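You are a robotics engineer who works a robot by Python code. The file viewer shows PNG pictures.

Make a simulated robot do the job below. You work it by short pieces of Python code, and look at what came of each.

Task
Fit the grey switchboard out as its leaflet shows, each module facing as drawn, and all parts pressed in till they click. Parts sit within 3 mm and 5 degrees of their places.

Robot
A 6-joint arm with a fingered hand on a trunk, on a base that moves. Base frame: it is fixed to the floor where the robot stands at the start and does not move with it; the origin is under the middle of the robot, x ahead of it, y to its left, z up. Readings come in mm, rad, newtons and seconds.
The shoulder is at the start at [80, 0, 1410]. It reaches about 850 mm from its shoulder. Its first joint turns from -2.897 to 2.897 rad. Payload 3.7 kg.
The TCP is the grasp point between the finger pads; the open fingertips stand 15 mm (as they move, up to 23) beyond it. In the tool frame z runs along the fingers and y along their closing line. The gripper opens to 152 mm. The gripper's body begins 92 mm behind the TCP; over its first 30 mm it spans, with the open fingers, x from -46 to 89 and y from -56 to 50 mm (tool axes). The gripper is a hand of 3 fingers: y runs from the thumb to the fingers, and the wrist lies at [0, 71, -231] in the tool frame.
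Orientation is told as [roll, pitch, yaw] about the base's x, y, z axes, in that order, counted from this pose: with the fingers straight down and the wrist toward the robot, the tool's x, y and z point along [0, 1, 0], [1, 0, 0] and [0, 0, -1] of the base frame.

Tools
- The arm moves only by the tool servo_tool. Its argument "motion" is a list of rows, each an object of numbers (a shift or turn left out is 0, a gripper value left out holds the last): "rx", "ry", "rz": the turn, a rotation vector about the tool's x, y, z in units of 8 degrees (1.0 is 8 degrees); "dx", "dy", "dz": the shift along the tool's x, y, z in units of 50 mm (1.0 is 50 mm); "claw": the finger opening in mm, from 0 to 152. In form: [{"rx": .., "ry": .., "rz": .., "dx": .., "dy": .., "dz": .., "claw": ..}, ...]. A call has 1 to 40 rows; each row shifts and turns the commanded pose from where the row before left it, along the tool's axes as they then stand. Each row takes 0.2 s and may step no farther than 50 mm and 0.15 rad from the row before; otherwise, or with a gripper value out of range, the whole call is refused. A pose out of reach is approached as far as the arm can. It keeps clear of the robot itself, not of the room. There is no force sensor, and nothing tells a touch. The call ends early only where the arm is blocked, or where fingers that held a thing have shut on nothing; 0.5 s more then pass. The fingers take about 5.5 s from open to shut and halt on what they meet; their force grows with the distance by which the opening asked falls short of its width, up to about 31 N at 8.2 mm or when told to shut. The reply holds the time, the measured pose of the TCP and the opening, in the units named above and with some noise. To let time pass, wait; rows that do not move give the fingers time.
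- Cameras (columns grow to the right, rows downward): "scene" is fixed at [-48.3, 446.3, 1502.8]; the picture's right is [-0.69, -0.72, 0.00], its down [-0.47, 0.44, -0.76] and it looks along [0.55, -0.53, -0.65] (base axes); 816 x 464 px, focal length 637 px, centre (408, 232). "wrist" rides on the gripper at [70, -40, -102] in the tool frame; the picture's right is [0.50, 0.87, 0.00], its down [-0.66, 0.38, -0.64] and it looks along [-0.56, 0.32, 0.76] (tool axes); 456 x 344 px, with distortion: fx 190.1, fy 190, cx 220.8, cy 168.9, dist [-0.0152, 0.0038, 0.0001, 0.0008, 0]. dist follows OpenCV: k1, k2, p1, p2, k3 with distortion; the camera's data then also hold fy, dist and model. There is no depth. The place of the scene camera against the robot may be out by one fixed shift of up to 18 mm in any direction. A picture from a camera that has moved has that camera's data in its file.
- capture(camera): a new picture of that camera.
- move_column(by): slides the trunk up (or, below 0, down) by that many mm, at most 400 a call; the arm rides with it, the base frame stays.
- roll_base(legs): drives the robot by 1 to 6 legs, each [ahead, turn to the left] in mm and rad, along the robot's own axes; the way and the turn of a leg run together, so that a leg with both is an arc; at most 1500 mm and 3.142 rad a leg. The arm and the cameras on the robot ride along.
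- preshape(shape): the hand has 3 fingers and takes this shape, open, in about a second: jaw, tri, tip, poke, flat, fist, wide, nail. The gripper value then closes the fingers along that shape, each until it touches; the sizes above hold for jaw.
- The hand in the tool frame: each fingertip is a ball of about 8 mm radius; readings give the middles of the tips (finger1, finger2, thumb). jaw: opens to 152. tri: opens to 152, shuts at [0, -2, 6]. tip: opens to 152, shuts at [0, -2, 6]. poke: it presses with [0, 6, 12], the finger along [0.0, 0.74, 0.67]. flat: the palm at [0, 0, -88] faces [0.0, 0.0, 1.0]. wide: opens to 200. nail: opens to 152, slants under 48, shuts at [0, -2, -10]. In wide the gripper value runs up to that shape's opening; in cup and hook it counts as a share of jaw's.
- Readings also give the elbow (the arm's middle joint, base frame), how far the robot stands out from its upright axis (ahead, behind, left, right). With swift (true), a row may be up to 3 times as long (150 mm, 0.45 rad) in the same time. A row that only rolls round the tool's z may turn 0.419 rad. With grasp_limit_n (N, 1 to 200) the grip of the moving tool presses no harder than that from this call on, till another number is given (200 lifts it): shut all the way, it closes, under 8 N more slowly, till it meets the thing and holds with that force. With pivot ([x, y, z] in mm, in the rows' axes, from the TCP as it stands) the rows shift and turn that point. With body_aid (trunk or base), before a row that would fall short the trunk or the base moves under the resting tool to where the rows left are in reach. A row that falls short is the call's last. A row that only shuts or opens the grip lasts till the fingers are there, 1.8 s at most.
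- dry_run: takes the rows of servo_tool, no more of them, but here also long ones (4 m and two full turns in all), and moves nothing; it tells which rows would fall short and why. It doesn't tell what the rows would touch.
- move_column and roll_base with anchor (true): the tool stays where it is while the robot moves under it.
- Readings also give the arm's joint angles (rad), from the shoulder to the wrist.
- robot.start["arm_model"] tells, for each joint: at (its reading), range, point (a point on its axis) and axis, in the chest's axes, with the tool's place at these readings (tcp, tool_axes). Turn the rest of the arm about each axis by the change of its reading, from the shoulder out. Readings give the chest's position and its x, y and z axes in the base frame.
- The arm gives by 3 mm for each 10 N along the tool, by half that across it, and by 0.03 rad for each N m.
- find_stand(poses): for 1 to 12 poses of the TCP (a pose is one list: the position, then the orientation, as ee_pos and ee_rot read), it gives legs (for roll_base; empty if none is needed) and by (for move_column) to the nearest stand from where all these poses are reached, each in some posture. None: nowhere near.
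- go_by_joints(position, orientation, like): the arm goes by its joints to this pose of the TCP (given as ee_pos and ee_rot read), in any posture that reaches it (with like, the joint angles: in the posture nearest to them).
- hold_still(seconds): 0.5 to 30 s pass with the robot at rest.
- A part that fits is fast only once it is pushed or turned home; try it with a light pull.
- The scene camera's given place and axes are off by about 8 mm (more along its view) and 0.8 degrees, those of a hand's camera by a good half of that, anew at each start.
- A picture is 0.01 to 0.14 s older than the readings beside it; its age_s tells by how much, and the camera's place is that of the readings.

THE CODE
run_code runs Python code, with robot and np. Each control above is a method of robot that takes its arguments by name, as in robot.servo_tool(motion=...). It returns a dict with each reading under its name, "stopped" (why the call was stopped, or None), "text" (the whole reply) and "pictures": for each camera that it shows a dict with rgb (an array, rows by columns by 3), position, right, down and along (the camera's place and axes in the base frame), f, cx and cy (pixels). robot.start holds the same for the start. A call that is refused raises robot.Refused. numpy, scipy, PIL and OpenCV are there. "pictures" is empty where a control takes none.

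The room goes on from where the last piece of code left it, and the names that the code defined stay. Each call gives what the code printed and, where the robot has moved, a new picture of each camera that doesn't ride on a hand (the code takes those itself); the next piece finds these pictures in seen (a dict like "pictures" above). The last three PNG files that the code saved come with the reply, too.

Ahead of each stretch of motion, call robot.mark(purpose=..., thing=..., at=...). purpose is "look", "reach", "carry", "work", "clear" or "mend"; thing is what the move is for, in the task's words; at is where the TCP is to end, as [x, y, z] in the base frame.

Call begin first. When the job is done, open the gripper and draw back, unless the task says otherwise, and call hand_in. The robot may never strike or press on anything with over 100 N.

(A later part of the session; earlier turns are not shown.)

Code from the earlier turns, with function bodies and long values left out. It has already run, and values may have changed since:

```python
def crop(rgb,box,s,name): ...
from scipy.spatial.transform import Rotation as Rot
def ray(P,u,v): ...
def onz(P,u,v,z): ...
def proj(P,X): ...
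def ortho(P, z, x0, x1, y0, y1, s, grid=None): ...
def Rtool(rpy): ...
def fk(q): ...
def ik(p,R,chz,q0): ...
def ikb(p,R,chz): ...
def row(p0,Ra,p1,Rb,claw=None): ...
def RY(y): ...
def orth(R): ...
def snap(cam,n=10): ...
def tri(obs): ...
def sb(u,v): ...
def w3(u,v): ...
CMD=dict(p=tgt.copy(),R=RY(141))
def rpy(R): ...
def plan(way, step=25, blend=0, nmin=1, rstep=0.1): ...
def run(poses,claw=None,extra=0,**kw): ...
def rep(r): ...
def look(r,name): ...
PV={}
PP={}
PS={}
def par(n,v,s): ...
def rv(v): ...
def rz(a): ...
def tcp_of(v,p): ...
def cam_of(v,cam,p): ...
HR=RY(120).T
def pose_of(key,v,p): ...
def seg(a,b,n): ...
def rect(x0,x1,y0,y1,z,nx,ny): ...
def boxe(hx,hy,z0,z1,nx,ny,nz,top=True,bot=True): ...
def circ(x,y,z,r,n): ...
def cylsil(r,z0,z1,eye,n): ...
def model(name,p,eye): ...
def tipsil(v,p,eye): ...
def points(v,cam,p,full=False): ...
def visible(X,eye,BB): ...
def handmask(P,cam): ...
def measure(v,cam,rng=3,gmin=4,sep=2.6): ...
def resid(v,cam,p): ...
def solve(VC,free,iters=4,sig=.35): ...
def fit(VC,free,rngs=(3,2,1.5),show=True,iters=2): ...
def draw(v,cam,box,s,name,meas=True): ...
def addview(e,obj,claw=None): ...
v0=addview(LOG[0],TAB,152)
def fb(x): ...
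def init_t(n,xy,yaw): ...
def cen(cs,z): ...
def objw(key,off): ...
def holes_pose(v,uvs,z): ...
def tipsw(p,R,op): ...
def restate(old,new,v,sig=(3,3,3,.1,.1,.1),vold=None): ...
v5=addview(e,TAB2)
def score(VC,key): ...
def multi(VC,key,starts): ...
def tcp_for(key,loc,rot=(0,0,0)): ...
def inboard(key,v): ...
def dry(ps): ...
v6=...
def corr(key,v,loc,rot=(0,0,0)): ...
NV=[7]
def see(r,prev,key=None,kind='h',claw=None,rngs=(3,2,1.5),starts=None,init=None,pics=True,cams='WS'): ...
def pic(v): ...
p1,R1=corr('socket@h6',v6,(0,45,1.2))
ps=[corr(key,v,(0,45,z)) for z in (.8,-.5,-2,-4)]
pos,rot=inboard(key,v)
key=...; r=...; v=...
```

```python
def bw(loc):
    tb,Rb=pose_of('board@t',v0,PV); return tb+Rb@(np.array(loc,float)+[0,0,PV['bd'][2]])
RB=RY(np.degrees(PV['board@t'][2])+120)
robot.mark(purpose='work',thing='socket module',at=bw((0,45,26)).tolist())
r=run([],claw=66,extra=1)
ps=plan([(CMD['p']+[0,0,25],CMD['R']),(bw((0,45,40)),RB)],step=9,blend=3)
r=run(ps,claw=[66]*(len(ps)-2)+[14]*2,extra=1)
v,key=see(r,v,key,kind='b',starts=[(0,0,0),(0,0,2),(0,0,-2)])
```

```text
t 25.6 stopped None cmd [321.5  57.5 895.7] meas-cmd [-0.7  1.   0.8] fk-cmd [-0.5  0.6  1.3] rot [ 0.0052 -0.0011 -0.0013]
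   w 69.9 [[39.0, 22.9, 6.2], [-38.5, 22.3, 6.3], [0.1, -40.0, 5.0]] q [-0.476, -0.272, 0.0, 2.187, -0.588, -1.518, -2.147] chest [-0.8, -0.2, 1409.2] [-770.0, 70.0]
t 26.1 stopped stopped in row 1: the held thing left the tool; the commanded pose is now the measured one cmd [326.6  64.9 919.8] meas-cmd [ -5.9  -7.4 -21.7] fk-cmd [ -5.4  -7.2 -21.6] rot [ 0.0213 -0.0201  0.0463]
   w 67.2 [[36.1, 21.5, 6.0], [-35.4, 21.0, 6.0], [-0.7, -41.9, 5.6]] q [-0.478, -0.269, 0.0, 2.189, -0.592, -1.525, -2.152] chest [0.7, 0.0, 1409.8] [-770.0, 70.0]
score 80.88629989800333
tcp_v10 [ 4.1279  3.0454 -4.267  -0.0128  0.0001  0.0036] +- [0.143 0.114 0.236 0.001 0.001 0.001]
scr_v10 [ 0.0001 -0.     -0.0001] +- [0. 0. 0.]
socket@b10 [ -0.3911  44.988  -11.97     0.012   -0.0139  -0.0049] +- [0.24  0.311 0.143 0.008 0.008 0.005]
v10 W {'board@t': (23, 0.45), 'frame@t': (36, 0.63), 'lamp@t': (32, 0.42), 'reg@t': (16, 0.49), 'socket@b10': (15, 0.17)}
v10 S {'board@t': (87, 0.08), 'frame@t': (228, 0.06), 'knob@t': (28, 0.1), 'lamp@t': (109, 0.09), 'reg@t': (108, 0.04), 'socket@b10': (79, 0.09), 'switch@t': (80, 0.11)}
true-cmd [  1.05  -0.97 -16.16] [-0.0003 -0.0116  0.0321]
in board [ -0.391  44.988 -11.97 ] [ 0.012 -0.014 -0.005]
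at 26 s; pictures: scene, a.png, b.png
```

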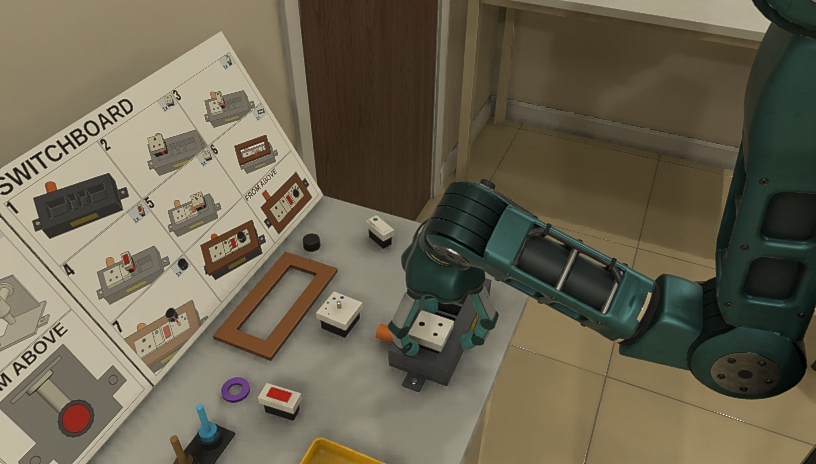

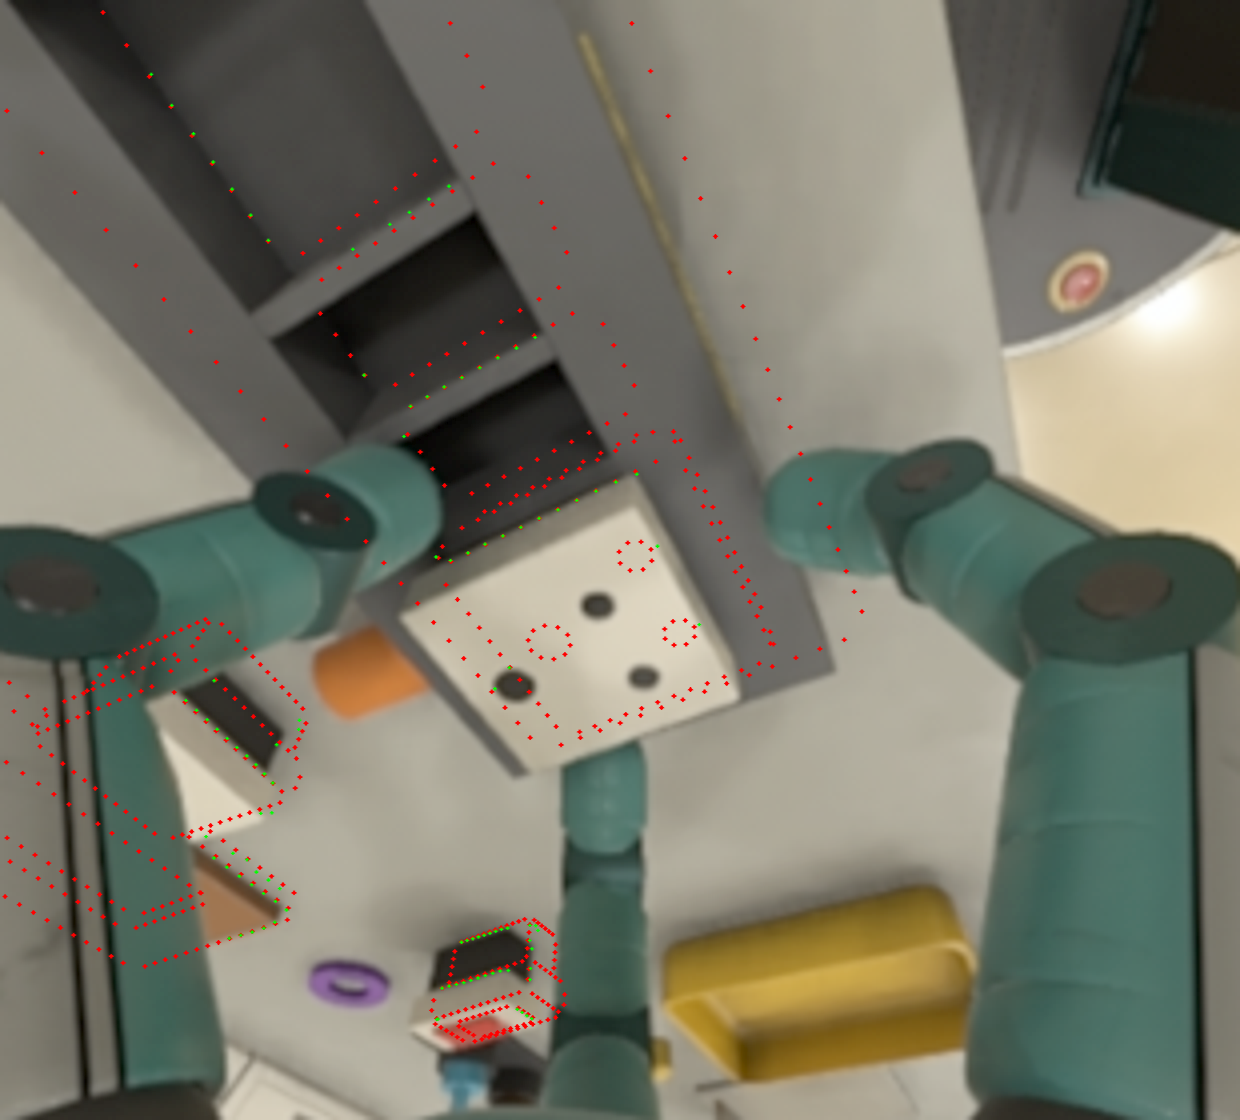

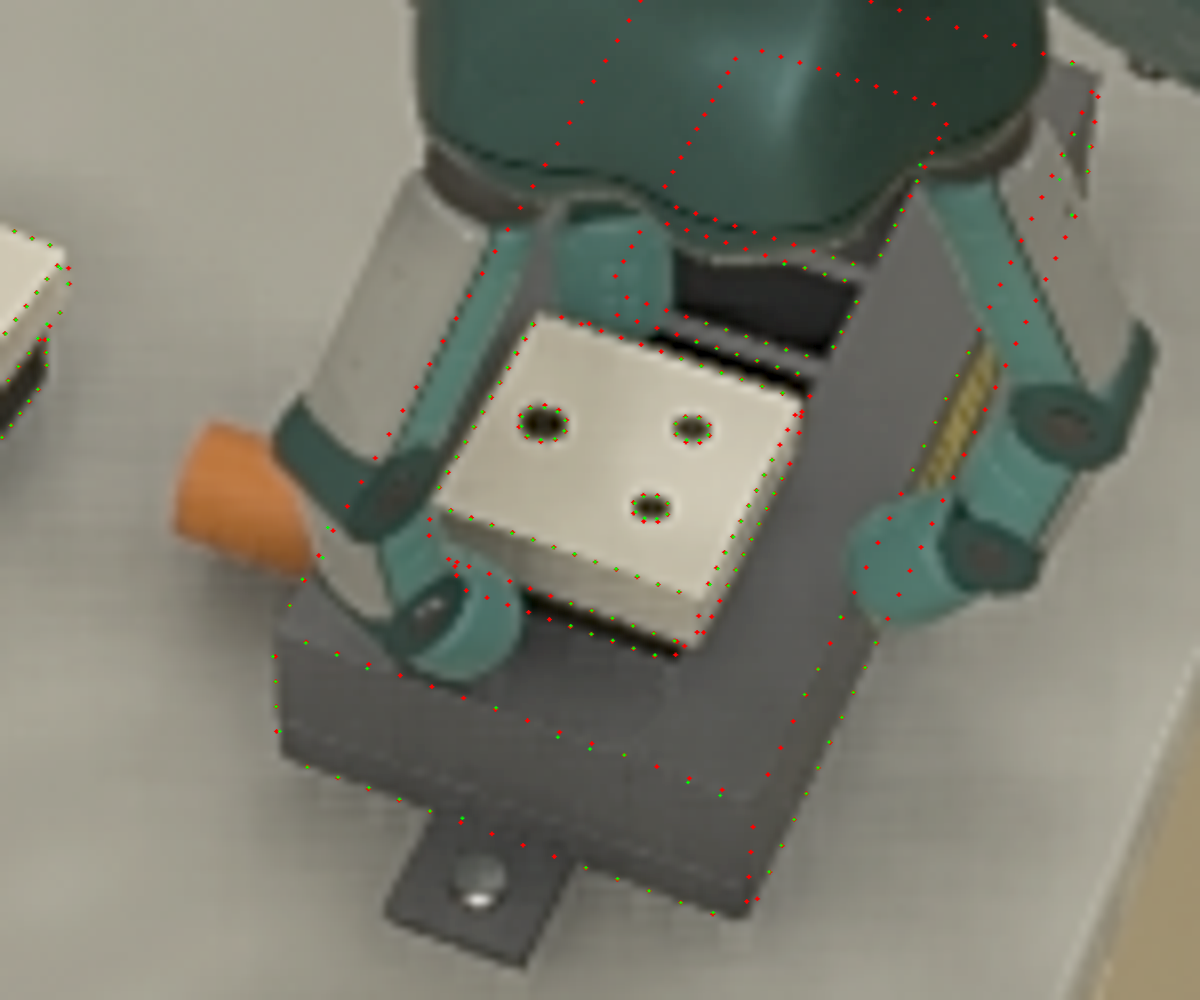

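```python
def resync(r):
    pf,Rf,_=fk(r['joint angles']); CMD['p']=.5*(pf+[0,0,1410])+.5*np.array(r['ee_pos'])+[0,0,.5]; CMD['R']=orth(Rf+Rtool(r['ee_rot']))
def run(poses,claw=None,extra=0,pre=None,**kw):
    rows=list(pre or []);p,R=CMD['p'],CMD['R']
    for i,(pp,RR) in enumerate(poses):
        c=claw[i] if isinstance(claw,(list,np.ndarray)) else claw
        rows.append(row(p,R,pp,RR,c)); p,R=np.array(pp,float),RR
    for i in range(extra): rows.append({'claw':float(claw if np.isscalar(claw) else claw[-1])} if claw is not None else {'dx':0.0})
    r=robot.servo_tool(motion=rows,**kw)
    CMD['p'],CMD['R']=p,R
    rep(r)
    if r['stopped']: resync(r); print('!!! RESYNC',CMD['p'].round(1))
    return r
resync(r); print(CMD['p'])
ps=plan([(CMD['p']+[0,0,23],CMD['R']),(bw((0,45,39)),RB)],step=8,blend=3); print([(p-bw((0,45,0))).round() for p,_ in ps])
r=run(ps,claw=[66]*(len(ps)-1)+[14]*1,extra=2)
v,key=see(r,v,key,kind='b',starts=[(0,0,0)])
```

```text
[320.9439075   57.58799104 898.64385847]
[array([-6., -7., 22.]), array([-6., -7., 29.]), array([-6., -7., 35.]), array([-5., -7., 41.]), array([-2., -2., 40.]), array([ 0.,  0., 39.])]
t 28.2 stopped None cmd [326.6  64.9 918.8] meas-cmd [-0.4  0.7  0. ] fk-cmd [-0.3  0.6 -0.1] rot [ 0.0016 -0.0012 -0.0017]
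   w 21.2 [[13.6, 8.5, 4.9], [-12.7, 8.4, 5.6], [-0.3, -15.8, 5.4]] q [-0.517, -0.199, 0.0, 2.213, -0.635, -1.669, -2.155] chest [0.8, 0.2, 1409.9] [-770.0, 70.0]
score 57.56371594883823
tcp_v11 [ 0.2601 -0.0997  0.1625 -0.0007  0.0001 -0.0012] +- [0.066 0.044 0.148 0.001 0.001 0.   ]
scr_v11 [-0.  0.  0.] +- [0. 0. 0.]
socket@b11 [ -0.0821  45.0227 -12.5332   0.0252  -0.0184   0.0093] +- [0.309 0.255 0.145 0.007 0.01  0.005]
v11 W {'board@t': (104, 0.06), 'frame@t': (31, 0.12), 'lamp@t': (50, 0.13), 'reg@t': (10, 0.15), 'socket@b11': (34, 0.11)}
v11 S {'board@t': (135, 0.1), 'frame@t': (228, 0.06), 'knob@t': (28, 0.1), 'lamp@t': (109, 0.08), 'reg@t': (108, 0.04), 'socket@b11': (43, 0.11), 'switch@t': (80, 0.1)}
true-cmd [0.09 0.26 0.13] [-0.0001 -0.0006 -0.0028]
in board [ -0.082  45.023 -12.533] [ 0.025 -0.018  0.009]
at 28 s; pictures: scene, a.png, b.png
```

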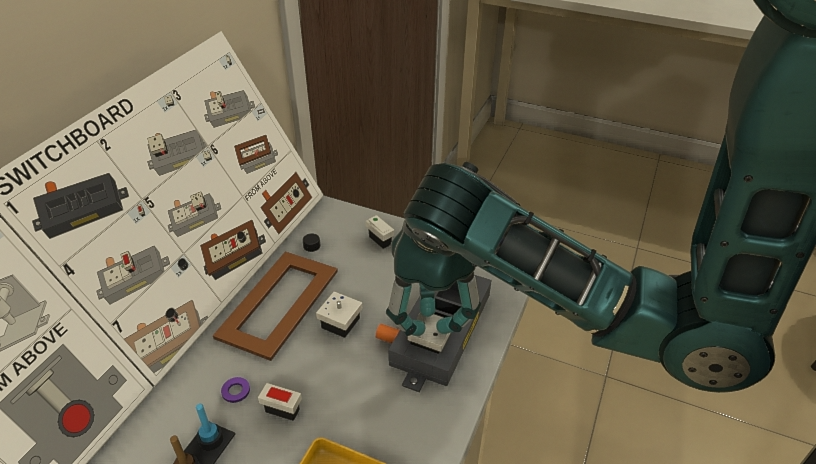

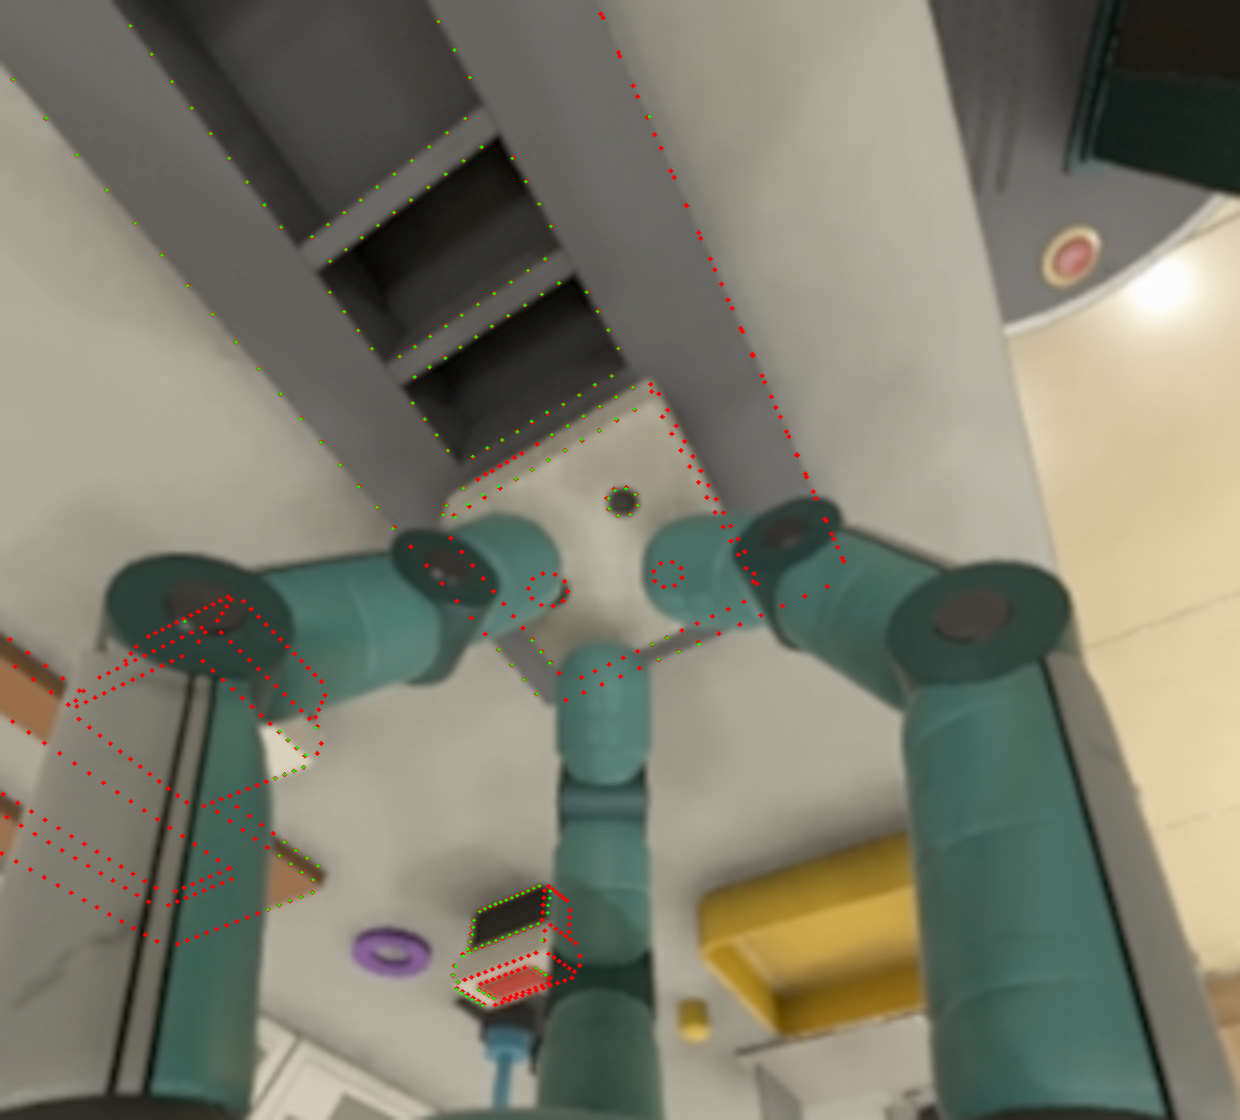

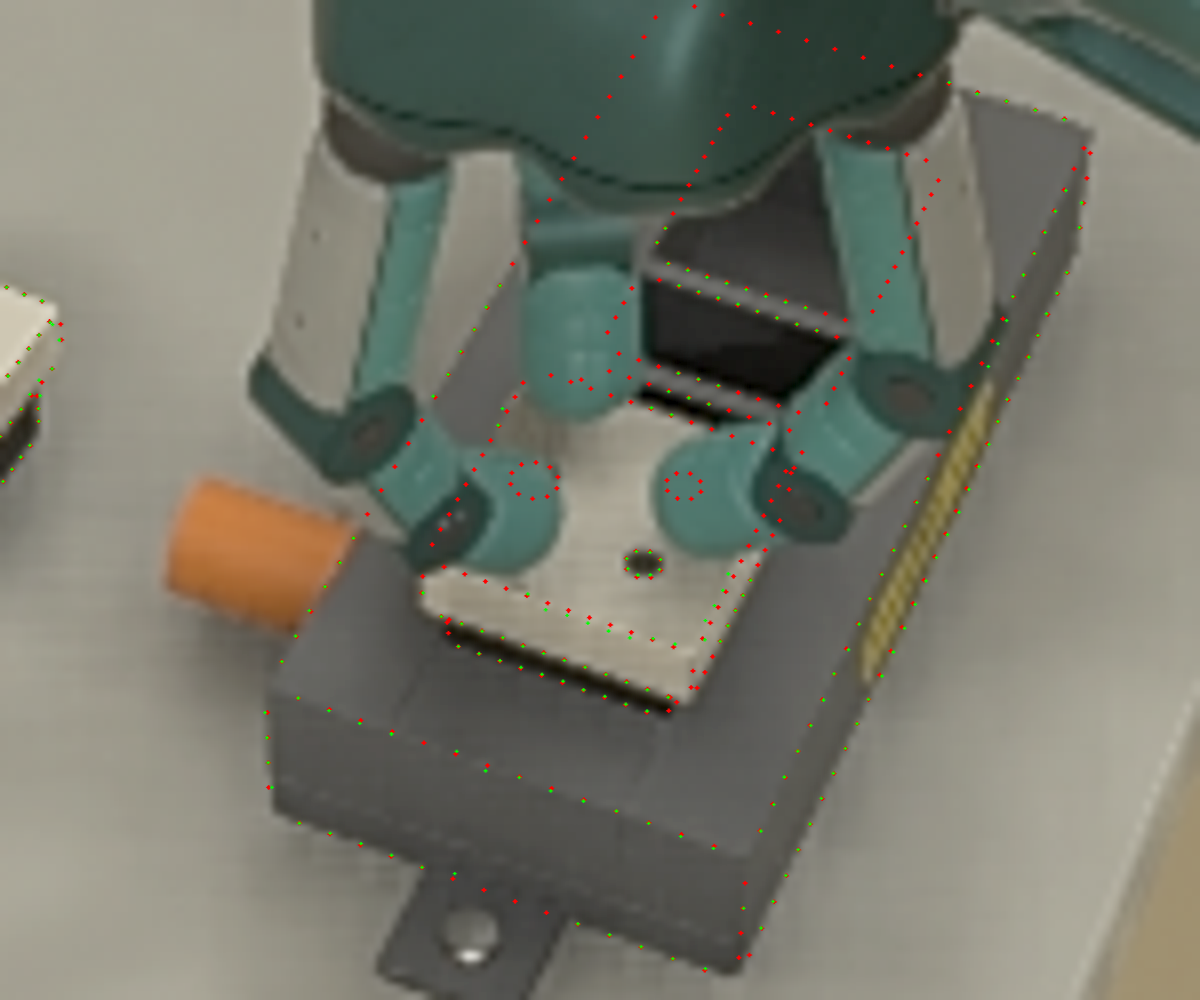

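```python
r=run([(bw((0,45,z)),RB) for z in (35,31.5,28.5,25.5,23,21)])
v,key=see(r,v,key,kind='b',starts=[(0,0,0),(0,0,-2.5),(0,0,-5),(0,0,-7)])
```

```text
t 29.9 stopped None cmd [326.6  64.9 900.8] meas-cmd [1.  1.9 8.2] fk-cmd [2.  1.  7.1] rot [ 0.0014 -0.0098 -0.0017]
   w 13.9 [[11.6, 6.6, 4.8], [-12.3, 6.8, 5.0], [0.5, -13.6, 5.0]] q [-0.518, -0.206, 0.0, 2.175, -0.637, -1.628, -2.126] chest [-1.9, -1.0, 1410.8] [-770.0, 70.0]
score 54.802106677818074
tcp_v12 [ 0.134  -0.0575  3.9629  0.001  -0.0034 -0.0014] +- [0.066 0.043 0.133 0.001 0.001 0.   ]
scr_v12 [-0.  0.  0.] +- [0. 0. 0.]
socket@b12 [ -0.0062  45.1746 -19.0068   0.0123   0.0024   0.0024] +- [0.328 0.269 0.152 0.008 0.011 0.005]
v12 W {'board@t': (105, 0.05), 'frame@t': (28, 0.12), 'lamp@t': (40, 0.1), 'reg@t': (5, 0.29), 'socket@b12': (35, 0.11)}
v12 S {'board@t': (125, 0.1), 'frame@t': (228, 0.06), 'knob@t': (28, 0.1), 'lamp@t': (109, 0.09), 'reg@t': (109, 0.04), 'socket@b12': (36, 0.11), 'switch@t': (81, 0.1)}
true-cmd [1.   0.73 8.16] [ 0.0012 -0.0087 -0.0028]
in board [ -0.006  45.175 -19.007] [0.012 0.002 0.002]
at 30 s; pictures: scene, a.png, b.png
```

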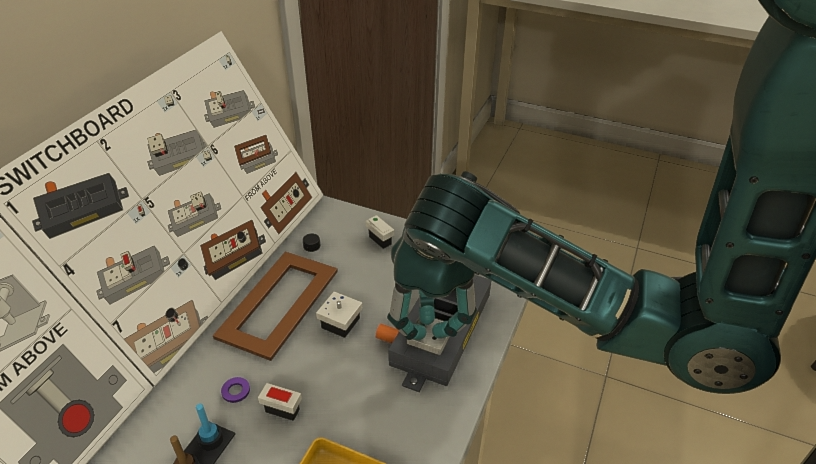

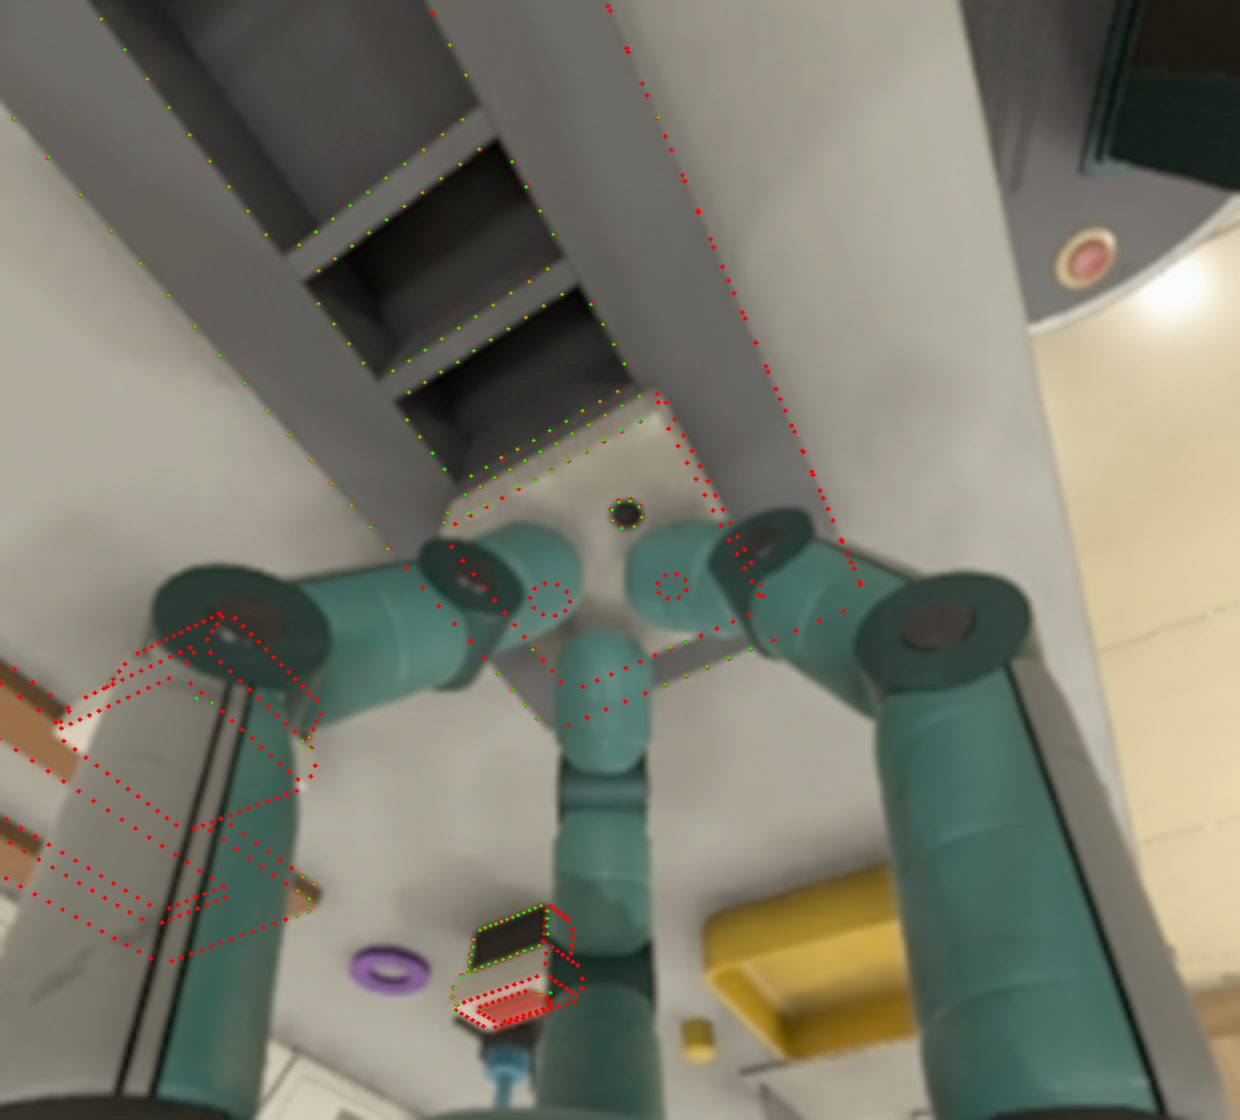

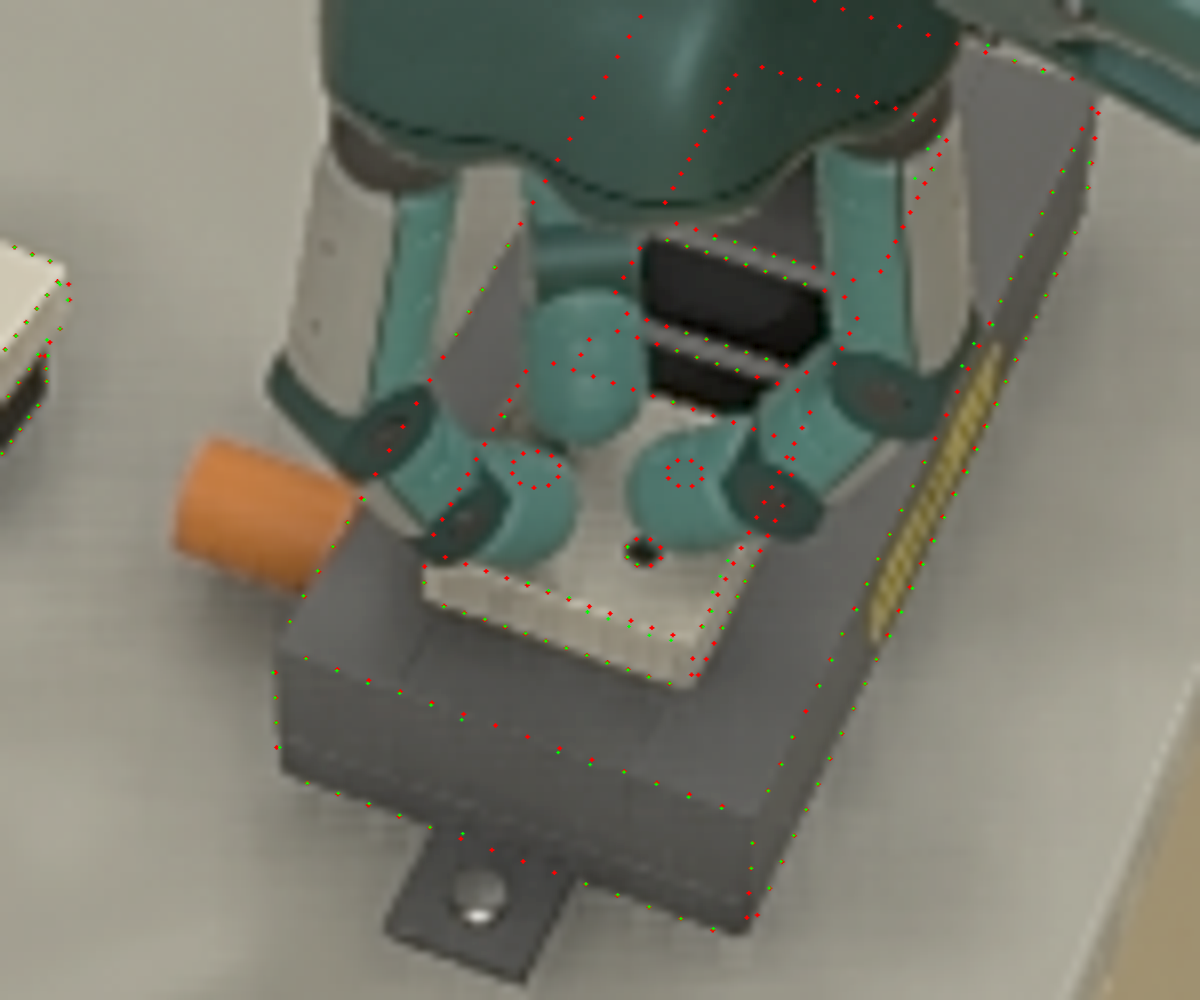

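```python
_add=addview
def addview(e,obj,claw=None):
    v=_add(e,obj,claw); r=e['r']; pf,Rf,_=fk(r['joint angles']); m=.55*(pf+[0,0,1410])+.45*np.array(r['ee_pos'])
    if np.linalg.norm(m-e['cp'])>2:
        v['p']=m+[0,0,.5]; v['R']=orth(Rf+Rtool(r['ee_rot'])); PS['tcp_'+e['name']]*=1.6
    return v
vprev=v
r=run([(bw((0,45,z)),RB) for z in (19,17)])
v,key=see(r,v,key,kind='b',starts=[(0,0,0),(0,0,-1.5)],pics=False)
print(tcp_of(vprev,PV)[0],tcp_of(v,PV)[0])
```

```text
t 30.8 stopped None cmd [326.6  64.9 896.8] meas-cmd [ 0.9  2.  12.3] fk-cmd [ 2.8  1.2 11. ] rot [ 0.0032 -0.0124 -0.0017]
   w 13.7 [[11.6, 6.6, 4.8], [-12.0, 7.0, 6.1], [0.4, -14.6, 5.2]] q [-0.515, -0.208, 0.0, 2.176, -0.634, -1.621, -2.124] chest [-3.3, -0.3, 1410.3] [-770.0, 70.0]
score 46.3931463376974
tcp_v13 [-1.1488 -0.8371  0.3446  0.0002 -0.0009 -0.0007] +- [0.068 0.042 0.136 0.001 0.001 0.   ]
scr_v13 [-0.  0.  0.] +- [0. 0. 0.]
socket@b13 [ -0.0366  45.3464 -19.0053   0.0168   0.0016   0.0009] +- [0.381 0.3   0.161 0.009 0.012 0.006]
v13 W {'board@t': (105, 0.05), 'frame@t': (27, 0.11), 'lamp@t': (40, 0.08), 'reg@t': (5, 0.68), 'socket@b13': (30, 0.22)}
v13 S {'board@t': (127, 0.1), 'frame@t': (228, 0.06), 'knob@t': (28, 0.09), 'lamp@t': (109, 0.09), 'reg@t': (109, 0.05), 'socket@b13': (36, 0.09), 'switch@t': (81, 0.1)}
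true-cmd [ 0.81  0.72 12.46] [ 0.0036 -0.013  -0.0028]
in board [ -0.037  45.346 -19.005] [0.017 0.002 0.001]
[327.56358436  65.62825769 908.93883015] [327.37669655  65.61697432 909.23329073]
at 31 s; pictures: scene
```

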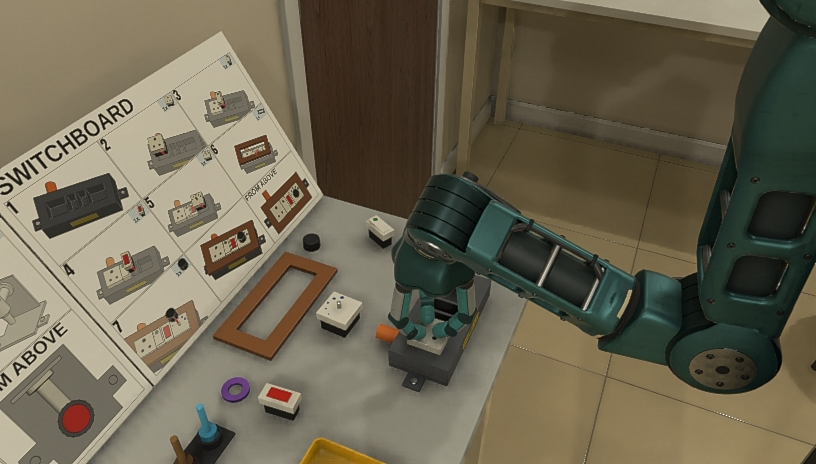

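```python
robot.mark(purpose='work',thing='socket module',at=bw((-3,45,21)).tolist())
ps=[(bw((x,45,z)),RB) for x,z in ((0,23),(0,29),(0,32),(0,33),(-.5,33.3),(-1,33.4),(-1.5,33.4),(-2,33.3),(-2.4,33),(-2.8,32.5),(-3,31.5),(-3,29.5),(-3,26),(-3,21.5),(-3,18))]
r=run(ps,claw=[14,14]+[66]*13)
v,key=see(r,v,key,kind='b',pics=False,claw=66)
r=run([],claw=0,extra=1,grasp_limit_n=12)
va,key=see(r,v,key,kind='b',pics=False)
r=run([(bw((-3,45,z)),RB) for z in (19.2,20.5)])
v,key=see(r,va,key,kind='b',starts=[(0,0,0),(0,0,2)])
```

```text
t 34.3 stopped None cmd [323.8  63.7 897.8] meas-cmd [0.2 1.6 0.5] fk-cmd [0.3 0.8 0.3] rot [ 0.0024 -0.0018 -0.0027]
   w 65.6 [[36.1, 20.6, 7.3], [-35.8, 20.4, 6.1], [-0.4, -42.1, 6.0]] q [-0.518, -0.225, 0.0, 2.154, -0.632, -1.599, -2.103] chest [-0.2, 0.5, 1409.9] [-770.0, 70.0]
tcp_v14 [ 0.0225  0.1879  0.2547  0.0002  0.0002 -0.0014] +- [0.049 0.038 0.097 0.001 0.001 0.   ]
scr_v14 [ 0.     -0.     -0.0001] +- [0. 0. 0.]
socket@b14 [  0.037   44.876  -18.8386  -0.0014  -0.0014   0.0016] +- [0.127 0.142 0.091 0.004 0.004 0.003]
v14 W {'board@t': (105, 0.07), 'frame@t': (46, 0.08), 'lamp@t': (45, 0.14), 'reg@t': (40, 0.17), 'socket@b14': (92, 0.07), 'tip': (22, 0.53)}
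v14 S {'board@t': (99, 0.08), 'frame@t': (228, 0.06), 'knob@t': (28, 0.1), 'lamp@t': (109, 0.09), 'reg@t': (109, 0.04), 'socket@b14': (87, 0.08), 'switch@t': (80, 0.09)}
true-cmd [0.16 0.82 0.47] [ 0.0014 -0.0012 -0.0031]
in board [  0.037  44.876 -18.839] [-0.001 -0.001  0.002]
t 36.0 stopped None cmd [323.8  63.7 897.8] meas-cmd [-1.1 -0.8 -0.4] fk-cmd [-1.2  0.2 -1.1] rot [ 0.0018  0.0024 -0.0017]
   w 53.7 [[31.7, 19.2, 5.5], [-25.8, 14.7, 5.5], [-1.2, -34.8, 4.7]] q [-0.517, -0.225, 0.0, 2.15, -0.63, -1.602, -2.105] chest [-0.7, 0.7, 1409.8] [-770.0, 70.0]
tcp_v15 [-0.3996  0.3297  0.0906 -0.      0.0012 -0.0019] +- [0.05  0.039 0.099 0.001 0.001 0.   ]
scr_v15 [ 0.     -0.     -0.0001] +- [0. 0. 0.]
socket@b15 [  0.0372  44.8402 -18.7822  -0.0026  -0.0055   0.0012] +- [0.131 0.169 0.098 0.005 0.004 0.003]
v15 W {'board@t': (107, 0.06), 'frame@t': (43, 0.1), 'lamp@t': (47, 0.14), 'reg@t': (36, 0.15), 'socket@b15': (82, 0.07)}
v15 S {'board@t': (96, 0.12), 'frame@t': (228, 0.06), 'knob@t': (28, 0.1), 'lamp@t': (109, 0.08), 'reg@t': (108, 0.05), 'socket@b15': (74, 0.08), 'switch@t': (80, 0.1)}
true-cmd [-1.03  0.19 -0.33] [ 0.0003  0.0033 -0.0034]
in board [  0.037  44.84  -18.782] [-0.003 -0.006  0.001]
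t 36.9 stopped None cmd [323.8  63.7 900.3] meas-cmd [-0.   0.9 -2.7] fk-cmd [-0.6  0.9 -1.8] rot [0.0002 0.0036 0.0003]
   w 50.8 [[22.6, 13.4, 2.5], [-25.3, 14.9, 6.4], [-0.1, -33.7, 4.9]] q [-0.518, -0.223, 0.0, 2.155, -0.63, -1.606, -2.108] chest [0.0, 0.7, 1409.8] [-770.0, 70.0]
score 117.25156304487157
tcp_v16 [-0.2441 -0.6035  0.0686 -0.0011  0.001  -0.0016] +- [0.053 0.04  0.105 0.001 0.001 0.   ]
scr_v16 [ 0.0001 -0.     -0.0001] +- [0. 0. 0.]
socket@b16 [  0.1515  44.8769 -18.4878  -0.0011  -0.0172  -0.0002] +- [0.148 0.172 0.101 0.005 0.005 0.003]
v16 W {'board@t': (104, 0.06), 'frame@t': (43, 0.09), 'lamp@t': (47, 0.12), 'reg@t': (37, 0.18), 'socket@b16': (67, 0.08)}
v16 S {'board@t': (96, 0.09), 'frame@t': (228, 0.06), 'knob@t': (28, 0.1), 'lamp@t': (109, 0.09), 'reg@t': (108, 0.05), 'socket@b16': (60, 0.08), 'switch@t': (79, 0.1)}
true-cmd [-0.57  0.26 -1.64] [-0.0008  0.0043 -0.0026]
in board [  0.152  44.877 -18.488] [-0.001 -0.017 -0.   ]
at 37 s; pictures: scene, a.png, b.png
```

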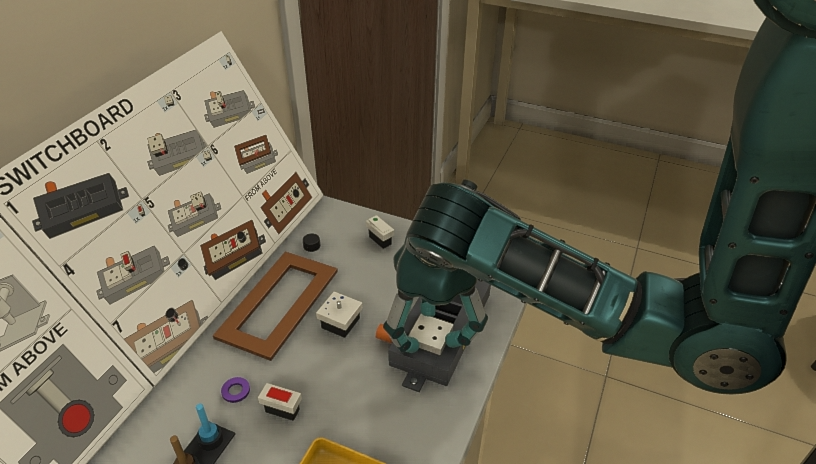

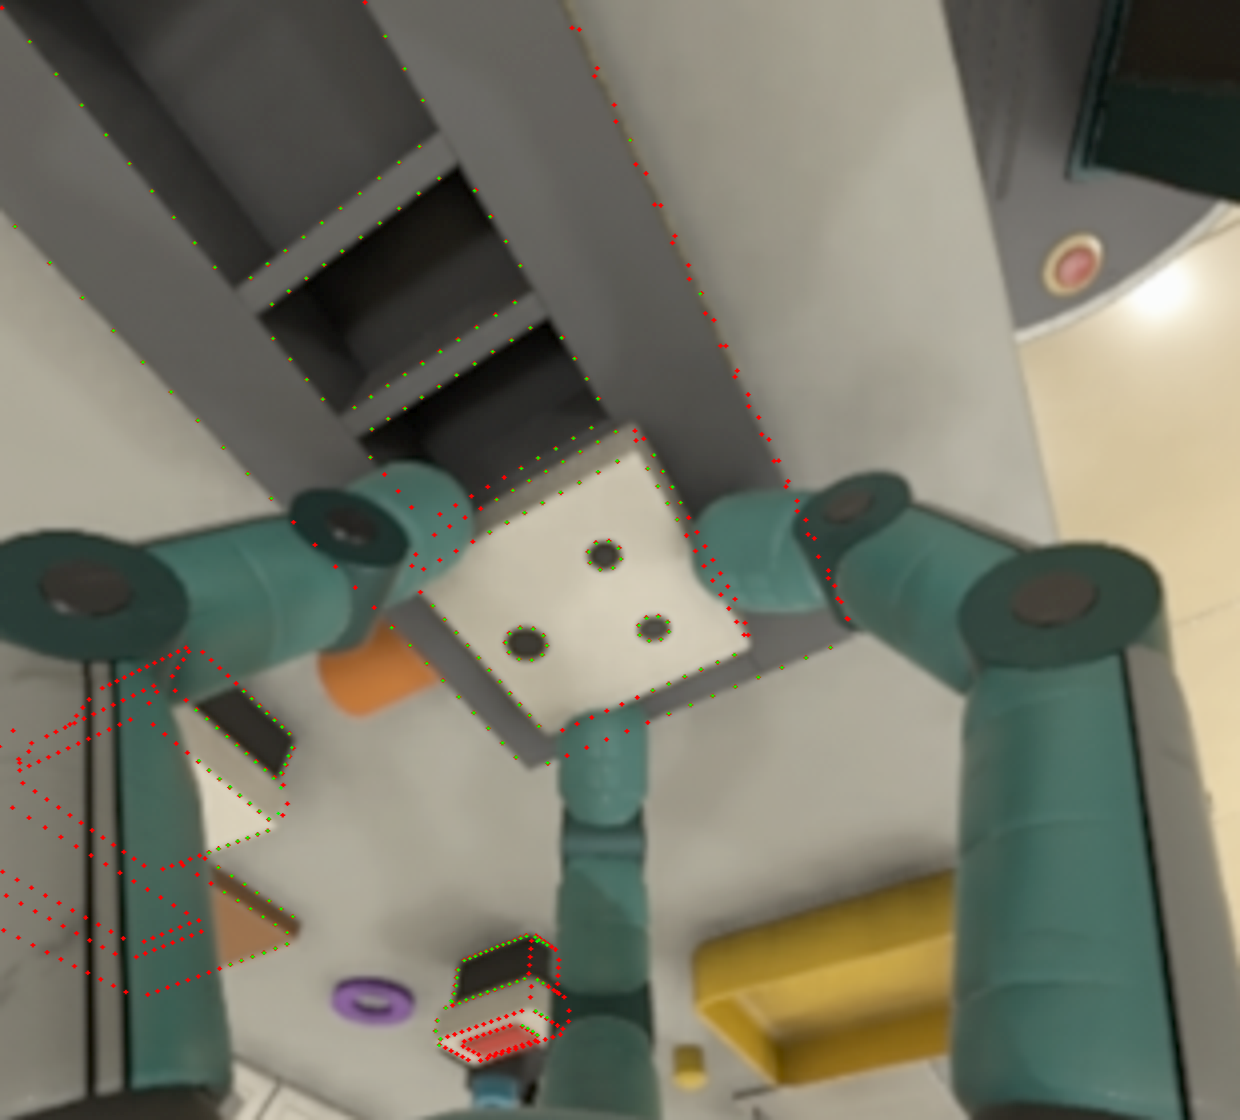

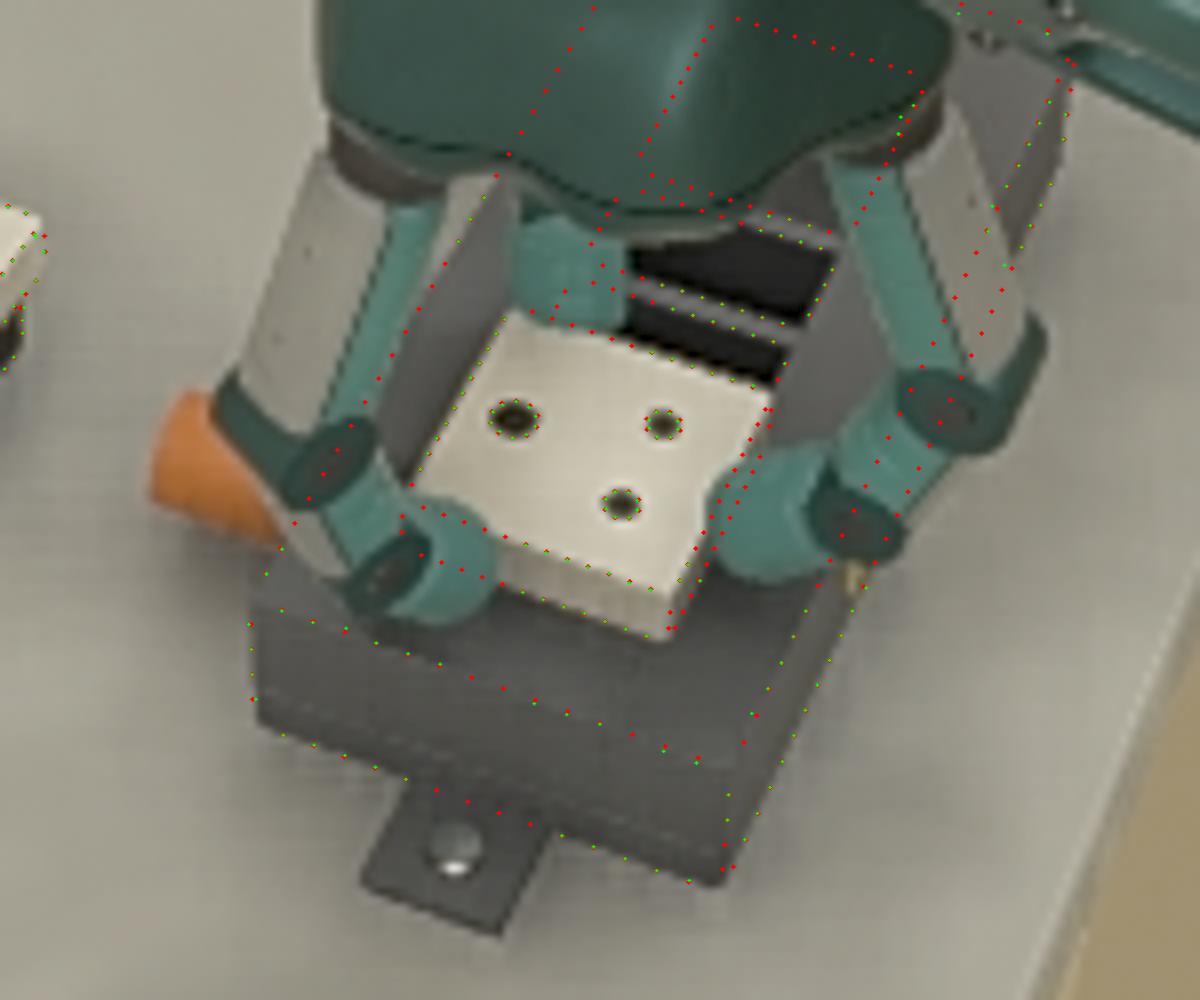

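```python
skey=key
yaw=np.degrees(PV['switch@t'][2]); g=objw('switch@t',(-8.4,0,35.5)); Rg=RY(yaw+120); print(g,yaw)
robot.mark(purpose='clear',thing='socket module',at=(CMD['p']+[0,0,20]).tolist())
r=run([],claw=68,extra=3)
robot.mark(purpose='reach',thing='switch module',at=g.tolist())
up=CMD['p'].copy(); up[2]=928
ps=plan([(up,CMD['R']),((g[0],g[1],925),Rg),(g,Rg)],step=20,blend=14); print([p.round() for p,_ in ps])
if dry(ps):
    r=run(ps,claw=[68]*3+[44]*(len(ps)-3))
    if not r['stopped']:
        v,_=see(r,v,claw=44)
```

```text
[526.52593025 -33.44789739 883.93811161] -3.962215944836717
t 38.4 stopped None cmd [323.8  63.7 900.3] meas-cmd [ 0.3  1.  -0.6] fk-cmd [ 0.1  0.4 -0.6] rot [ 0.      0.     -0.0007]
   w 68.4 [[35.6, 21.2, 6.5], [-36.6, 21.1, 5.4], [-0.4, -42.5, 6.2]] q [-0.517, -0.223, 0.0, 2.159, -0.632, -1.606, -2.11] chest [0.0, 0.5, 1409.9] [-770.0, 70.0]
[array([324.,  64., 910.]), array([328.,  62., 925.]), array([343.,  55., 928.]), array([361.,  46., 927.]), array([378.,  38., 927.]), array([396.,  29., 927.]), array([414.,  21., 927.]), array([431.,  12., 926.]), array([449.,   4., 926.]), array([466.,  -5., 926.]), array([484., -13., 926.]), array([502., -22., 925.]), array([519., -30., 924.]), array([526., -33., 913.]), array([527., -33., 894.]), array([527., -33., 884.])]
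every row is in reach
t 42.1 stopped None cmd [526.5 -33.4 883.9] meas-cmd [-0.3  0.3 -2.3] fk-cmd [ 0.3  0.4 -1.6] rot [ 0.0036  0.0018 -0.0002]
   w 43.5 [[25.8, 14.7, 5.6], [-26.1, 15.6, 6.0], [0.2, -30.1, 5.7]] q [-0.07, 0.361, 0.0, 1.381, -0.637, -1.464, -1.979] chest [0.1, 0.5, 1409.9] [-770.0, 70.0]
tcp_v17 [-0.2623  0.2963 -0.7531  0.0015  0.001   0.0007] +- [0.052 0.048 0.064 0.    0.001 0.   ]
scr_v17 [-0.0001  0.      0.    ] +- [0. 0. 0.]
v17 W {'board@t': (35, 0.07), 'frame@t': (126, 0.09), 'knob@t': (15, 0.29), 'lamp@t': (37, 0.12), 'switch@t': (65, 0.12), 'tip': (28, 0.39)}
v17 S {'board@t': (216, 0.08), 'frame@t': (228, 0.05), 'knob@t': (28, 0.1), 'lamp@t': (109, 0.09), 'reg@t': (108, 0.05), 'socket@b16': (93, 0.08), 'switch@t': (66, 0.08)}
true-cmd [-0.26  0.51 -1.83] [0.004  0.0021 0.0014]
at 42 s; pictures: scene, a.png, b.png
```

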